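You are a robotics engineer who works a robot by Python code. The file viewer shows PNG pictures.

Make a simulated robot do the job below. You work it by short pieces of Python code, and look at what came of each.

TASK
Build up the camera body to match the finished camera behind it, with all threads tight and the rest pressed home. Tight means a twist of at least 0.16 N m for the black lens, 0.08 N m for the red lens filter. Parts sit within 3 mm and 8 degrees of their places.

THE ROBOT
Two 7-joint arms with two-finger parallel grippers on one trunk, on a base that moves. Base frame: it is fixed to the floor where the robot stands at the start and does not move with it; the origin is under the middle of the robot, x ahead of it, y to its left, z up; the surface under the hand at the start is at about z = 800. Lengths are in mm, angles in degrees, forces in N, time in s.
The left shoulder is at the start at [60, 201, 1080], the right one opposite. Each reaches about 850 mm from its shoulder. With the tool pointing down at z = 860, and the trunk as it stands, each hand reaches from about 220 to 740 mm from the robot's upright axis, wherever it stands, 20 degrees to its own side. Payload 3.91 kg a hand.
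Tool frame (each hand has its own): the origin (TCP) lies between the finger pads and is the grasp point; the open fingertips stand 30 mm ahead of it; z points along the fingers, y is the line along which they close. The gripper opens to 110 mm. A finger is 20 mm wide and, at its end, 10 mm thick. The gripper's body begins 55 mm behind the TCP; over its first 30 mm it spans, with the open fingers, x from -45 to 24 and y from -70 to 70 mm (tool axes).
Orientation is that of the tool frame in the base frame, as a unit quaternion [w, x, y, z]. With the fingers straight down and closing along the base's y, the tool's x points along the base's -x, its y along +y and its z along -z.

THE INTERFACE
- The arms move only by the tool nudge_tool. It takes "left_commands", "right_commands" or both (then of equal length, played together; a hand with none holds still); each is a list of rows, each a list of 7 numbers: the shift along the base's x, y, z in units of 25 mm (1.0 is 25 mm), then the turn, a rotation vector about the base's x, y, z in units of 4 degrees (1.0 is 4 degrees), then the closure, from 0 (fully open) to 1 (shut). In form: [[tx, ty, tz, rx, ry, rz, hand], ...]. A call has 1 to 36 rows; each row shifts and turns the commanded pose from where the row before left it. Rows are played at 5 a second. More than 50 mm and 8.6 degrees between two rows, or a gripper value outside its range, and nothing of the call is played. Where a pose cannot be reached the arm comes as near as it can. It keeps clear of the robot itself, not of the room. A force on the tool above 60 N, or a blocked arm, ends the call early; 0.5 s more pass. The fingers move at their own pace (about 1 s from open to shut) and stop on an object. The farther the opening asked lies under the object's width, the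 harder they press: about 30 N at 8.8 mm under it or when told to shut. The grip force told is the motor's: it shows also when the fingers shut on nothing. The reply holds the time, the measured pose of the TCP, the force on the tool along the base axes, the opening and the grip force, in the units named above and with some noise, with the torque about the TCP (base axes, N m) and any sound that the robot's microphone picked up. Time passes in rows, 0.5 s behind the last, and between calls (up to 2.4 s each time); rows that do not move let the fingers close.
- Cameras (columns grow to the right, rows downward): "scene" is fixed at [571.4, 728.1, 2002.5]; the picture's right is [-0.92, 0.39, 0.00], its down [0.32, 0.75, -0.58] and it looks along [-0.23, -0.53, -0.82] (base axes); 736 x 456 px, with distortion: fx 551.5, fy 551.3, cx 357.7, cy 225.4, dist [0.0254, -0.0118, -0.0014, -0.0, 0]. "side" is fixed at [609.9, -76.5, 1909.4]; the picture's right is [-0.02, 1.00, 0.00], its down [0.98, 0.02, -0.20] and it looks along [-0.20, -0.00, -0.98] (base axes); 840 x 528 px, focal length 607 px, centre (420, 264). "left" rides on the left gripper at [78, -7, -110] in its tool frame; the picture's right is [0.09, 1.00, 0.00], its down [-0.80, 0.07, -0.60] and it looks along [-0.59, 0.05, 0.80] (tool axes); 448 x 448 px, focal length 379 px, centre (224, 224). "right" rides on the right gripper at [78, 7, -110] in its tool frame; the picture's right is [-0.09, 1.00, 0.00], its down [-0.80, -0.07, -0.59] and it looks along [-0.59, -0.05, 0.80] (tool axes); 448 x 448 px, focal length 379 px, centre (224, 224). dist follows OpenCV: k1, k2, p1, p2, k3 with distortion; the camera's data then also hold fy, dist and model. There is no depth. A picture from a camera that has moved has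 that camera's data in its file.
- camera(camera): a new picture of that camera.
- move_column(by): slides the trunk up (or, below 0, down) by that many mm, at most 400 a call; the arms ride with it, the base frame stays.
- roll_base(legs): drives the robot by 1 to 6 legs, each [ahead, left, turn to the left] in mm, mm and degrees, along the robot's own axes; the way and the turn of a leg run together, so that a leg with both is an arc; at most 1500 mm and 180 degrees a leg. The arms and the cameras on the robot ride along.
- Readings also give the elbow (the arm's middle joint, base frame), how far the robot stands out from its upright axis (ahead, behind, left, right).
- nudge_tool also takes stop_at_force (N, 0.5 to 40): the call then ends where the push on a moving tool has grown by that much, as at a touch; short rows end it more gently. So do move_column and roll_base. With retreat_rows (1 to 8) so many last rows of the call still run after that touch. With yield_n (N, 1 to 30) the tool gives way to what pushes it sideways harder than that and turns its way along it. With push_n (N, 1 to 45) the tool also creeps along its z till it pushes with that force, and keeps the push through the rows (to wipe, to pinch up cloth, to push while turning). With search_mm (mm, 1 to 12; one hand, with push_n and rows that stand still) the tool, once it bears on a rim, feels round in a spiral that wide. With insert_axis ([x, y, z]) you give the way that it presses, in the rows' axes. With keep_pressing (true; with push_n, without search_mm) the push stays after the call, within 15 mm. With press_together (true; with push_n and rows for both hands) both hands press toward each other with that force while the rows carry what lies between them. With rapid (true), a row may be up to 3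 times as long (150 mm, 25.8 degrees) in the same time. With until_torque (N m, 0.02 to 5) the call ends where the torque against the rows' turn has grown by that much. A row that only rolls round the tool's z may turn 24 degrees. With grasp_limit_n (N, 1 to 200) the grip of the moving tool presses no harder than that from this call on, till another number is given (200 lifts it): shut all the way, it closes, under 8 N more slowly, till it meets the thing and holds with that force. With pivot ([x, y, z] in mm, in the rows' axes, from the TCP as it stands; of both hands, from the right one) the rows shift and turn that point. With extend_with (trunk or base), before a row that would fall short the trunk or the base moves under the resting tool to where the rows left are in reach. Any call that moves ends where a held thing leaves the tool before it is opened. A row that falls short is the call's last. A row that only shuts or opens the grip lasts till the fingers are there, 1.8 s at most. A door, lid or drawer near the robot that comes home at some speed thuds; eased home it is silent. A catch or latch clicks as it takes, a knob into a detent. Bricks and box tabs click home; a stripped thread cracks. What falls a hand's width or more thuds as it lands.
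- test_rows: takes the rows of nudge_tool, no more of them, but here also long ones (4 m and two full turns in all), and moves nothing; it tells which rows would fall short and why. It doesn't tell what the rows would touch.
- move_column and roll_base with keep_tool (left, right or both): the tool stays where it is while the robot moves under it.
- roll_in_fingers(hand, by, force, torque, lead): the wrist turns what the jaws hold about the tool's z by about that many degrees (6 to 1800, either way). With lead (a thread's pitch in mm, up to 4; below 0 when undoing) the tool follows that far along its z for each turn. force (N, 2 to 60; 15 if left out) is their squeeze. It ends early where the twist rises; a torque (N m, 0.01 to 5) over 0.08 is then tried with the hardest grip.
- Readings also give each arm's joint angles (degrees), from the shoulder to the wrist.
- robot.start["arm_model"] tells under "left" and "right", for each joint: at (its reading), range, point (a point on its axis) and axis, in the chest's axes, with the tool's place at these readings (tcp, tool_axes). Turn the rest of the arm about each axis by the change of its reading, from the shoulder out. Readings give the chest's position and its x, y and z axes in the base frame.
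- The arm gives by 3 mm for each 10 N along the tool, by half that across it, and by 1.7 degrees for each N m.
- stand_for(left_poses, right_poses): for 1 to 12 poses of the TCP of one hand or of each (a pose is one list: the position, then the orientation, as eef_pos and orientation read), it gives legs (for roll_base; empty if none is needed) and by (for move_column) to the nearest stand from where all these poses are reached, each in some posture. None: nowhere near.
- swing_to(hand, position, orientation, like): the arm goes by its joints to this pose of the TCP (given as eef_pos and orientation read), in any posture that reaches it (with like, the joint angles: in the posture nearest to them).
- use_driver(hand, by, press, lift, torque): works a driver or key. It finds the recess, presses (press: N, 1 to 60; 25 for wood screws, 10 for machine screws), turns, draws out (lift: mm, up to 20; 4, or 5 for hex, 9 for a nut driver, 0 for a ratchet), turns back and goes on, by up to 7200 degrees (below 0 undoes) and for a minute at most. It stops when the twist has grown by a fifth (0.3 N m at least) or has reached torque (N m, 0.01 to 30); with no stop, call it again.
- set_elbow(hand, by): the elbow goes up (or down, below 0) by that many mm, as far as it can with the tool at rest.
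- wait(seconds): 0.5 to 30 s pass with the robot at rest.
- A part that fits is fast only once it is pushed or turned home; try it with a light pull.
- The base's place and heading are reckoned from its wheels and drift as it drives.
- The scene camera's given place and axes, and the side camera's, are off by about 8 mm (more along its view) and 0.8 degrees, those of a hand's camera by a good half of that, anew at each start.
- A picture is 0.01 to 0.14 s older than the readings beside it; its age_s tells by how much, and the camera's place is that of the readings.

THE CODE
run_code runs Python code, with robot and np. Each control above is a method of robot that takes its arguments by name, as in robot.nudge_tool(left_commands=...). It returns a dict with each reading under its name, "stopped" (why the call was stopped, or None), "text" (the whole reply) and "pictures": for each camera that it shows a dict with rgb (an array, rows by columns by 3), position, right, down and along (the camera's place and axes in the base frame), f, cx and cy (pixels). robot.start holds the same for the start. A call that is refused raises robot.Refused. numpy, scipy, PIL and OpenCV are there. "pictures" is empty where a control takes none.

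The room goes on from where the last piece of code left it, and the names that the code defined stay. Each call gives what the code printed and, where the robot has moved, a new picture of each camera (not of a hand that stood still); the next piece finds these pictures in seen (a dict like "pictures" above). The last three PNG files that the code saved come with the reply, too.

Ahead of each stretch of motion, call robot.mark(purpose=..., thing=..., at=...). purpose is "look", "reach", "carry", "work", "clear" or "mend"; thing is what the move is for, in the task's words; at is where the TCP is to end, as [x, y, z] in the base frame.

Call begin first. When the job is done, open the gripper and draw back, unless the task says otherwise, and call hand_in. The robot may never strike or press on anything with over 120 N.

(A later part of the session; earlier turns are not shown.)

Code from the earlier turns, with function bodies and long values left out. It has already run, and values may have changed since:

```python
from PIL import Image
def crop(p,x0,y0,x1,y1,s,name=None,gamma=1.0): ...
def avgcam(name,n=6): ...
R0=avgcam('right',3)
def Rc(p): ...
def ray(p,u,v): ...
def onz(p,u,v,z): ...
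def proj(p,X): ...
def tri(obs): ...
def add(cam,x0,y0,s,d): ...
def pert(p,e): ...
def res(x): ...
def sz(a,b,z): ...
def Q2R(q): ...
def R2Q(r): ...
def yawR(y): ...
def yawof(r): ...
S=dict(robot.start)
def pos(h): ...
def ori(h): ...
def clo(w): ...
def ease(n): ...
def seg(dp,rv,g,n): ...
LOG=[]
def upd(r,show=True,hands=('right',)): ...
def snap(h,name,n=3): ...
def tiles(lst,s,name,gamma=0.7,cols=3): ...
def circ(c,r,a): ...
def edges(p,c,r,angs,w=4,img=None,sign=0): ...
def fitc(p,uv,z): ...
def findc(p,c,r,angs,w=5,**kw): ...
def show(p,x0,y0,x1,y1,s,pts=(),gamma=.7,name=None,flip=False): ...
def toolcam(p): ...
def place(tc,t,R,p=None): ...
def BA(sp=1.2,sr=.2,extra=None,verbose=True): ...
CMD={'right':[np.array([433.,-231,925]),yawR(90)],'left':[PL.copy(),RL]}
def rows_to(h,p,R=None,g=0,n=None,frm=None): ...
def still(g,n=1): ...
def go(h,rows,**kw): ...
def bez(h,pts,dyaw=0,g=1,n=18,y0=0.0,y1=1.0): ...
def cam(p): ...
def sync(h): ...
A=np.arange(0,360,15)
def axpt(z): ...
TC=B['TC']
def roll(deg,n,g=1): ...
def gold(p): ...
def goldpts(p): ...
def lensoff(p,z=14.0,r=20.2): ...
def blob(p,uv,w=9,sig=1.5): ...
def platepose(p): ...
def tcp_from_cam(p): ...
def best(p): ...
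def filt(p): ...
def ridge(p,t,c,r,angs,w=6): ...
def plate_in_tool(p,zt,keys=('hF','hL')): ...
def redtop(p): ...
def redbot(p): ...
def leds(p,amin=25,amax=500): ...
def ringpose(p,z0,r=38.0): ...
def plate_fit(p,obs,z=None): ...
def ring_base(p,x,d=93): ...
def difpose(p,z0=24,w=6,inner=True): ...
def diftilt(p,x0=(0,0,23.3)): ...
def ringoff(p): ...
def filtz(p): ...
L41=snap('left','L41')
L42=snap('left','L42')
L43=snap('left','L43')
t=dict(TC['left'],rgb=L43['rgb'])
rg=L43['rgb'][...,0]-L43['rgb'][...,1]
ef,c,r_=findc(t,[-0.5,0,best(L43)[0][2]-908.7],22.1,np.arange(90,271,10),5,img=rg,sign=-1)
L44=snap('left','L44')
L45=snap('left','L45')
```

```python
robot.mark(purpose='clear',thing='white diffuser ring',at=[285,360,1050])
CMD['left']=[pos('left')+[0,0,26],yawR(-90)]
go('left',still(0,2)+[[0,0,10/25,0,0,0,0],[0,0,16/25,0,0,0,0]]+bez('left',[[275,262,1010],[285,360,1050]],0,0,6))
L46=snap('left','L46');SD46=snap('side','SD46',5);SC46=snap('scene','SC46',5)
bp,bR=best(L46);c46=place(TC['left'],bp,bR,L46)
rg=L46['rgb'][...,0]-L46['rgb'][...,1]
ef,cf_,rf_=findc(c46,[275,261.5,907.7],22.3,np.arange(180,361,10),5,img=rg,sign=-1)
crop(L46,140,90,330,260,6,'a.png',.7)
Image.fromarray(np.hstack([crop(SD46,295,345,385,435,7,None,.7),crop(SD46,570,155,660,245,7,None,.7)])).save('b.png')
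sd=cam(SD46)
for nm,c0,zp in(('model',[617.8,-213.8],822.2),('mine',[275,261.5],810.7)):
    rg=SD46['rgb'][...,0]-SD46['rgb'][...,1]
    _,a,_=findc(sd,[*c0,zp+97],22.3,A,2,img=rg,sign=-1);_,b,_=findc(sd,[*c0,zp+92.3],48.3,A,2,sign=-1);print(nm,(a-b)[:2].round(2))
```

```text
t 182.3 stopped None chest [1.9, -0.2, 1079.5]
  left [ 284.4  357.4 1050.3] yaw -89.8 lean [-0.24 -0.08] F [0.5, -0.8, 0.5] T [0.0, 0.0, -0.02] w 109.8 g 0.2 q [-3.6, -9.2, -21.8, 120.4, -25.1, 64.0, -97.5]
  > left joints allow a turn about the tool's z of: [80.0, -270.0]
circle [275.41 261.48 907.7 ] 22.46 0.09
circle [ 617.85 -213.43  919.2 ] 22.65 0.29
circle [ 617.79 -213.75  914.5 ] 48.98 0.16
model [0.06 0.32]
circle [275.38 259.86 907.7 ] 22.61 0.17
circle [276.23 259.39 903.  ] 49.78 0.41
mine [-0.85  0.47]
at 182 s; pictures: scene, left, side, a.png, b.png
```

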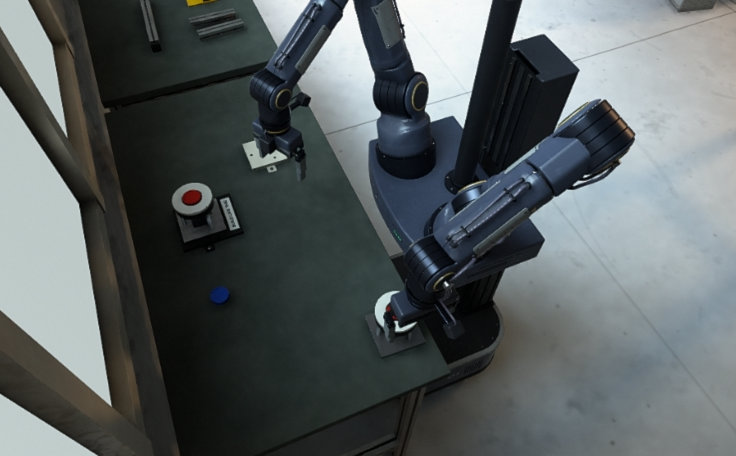

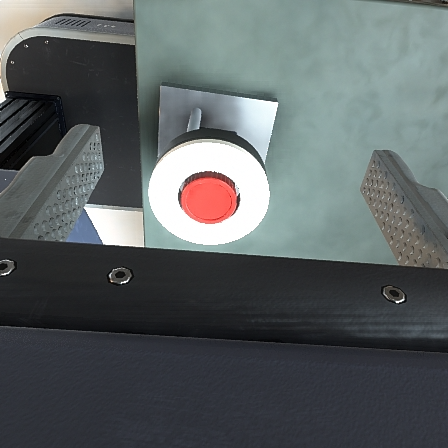

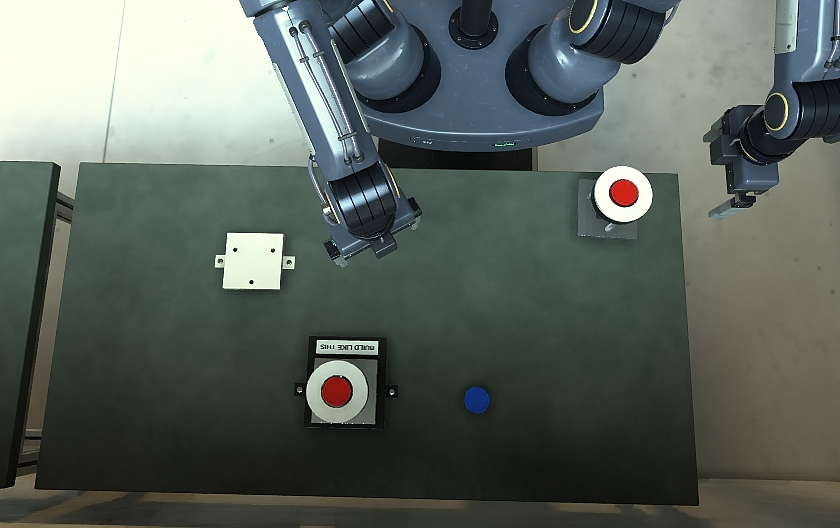

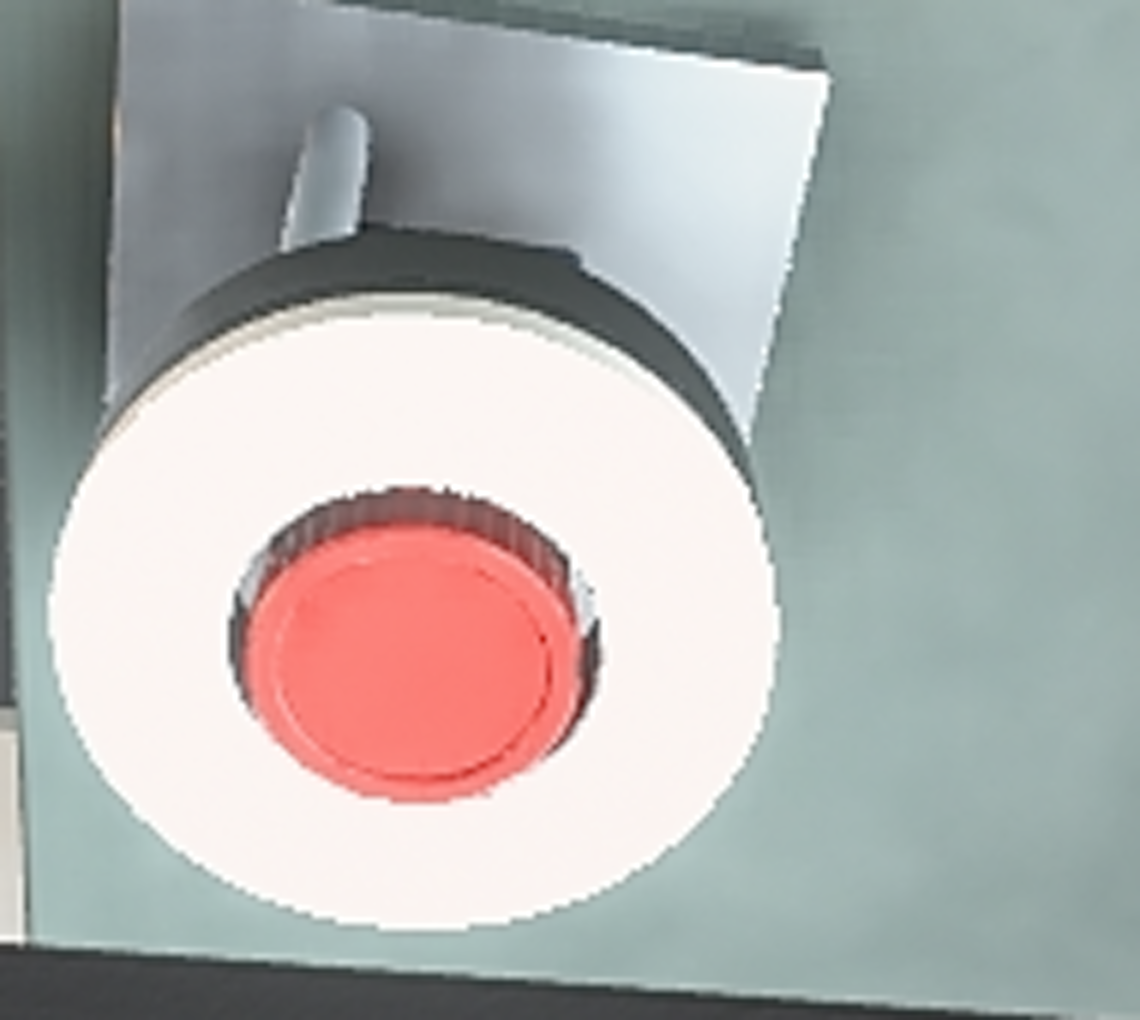

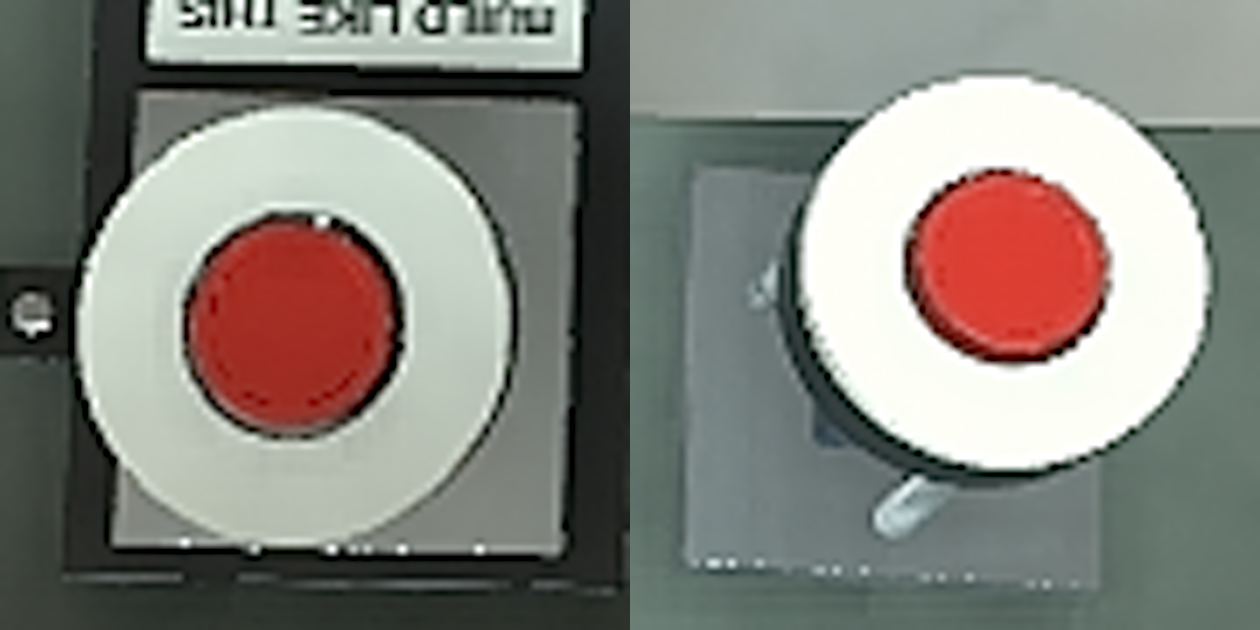

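Request:
hand_in()

```text
Handed in.
```

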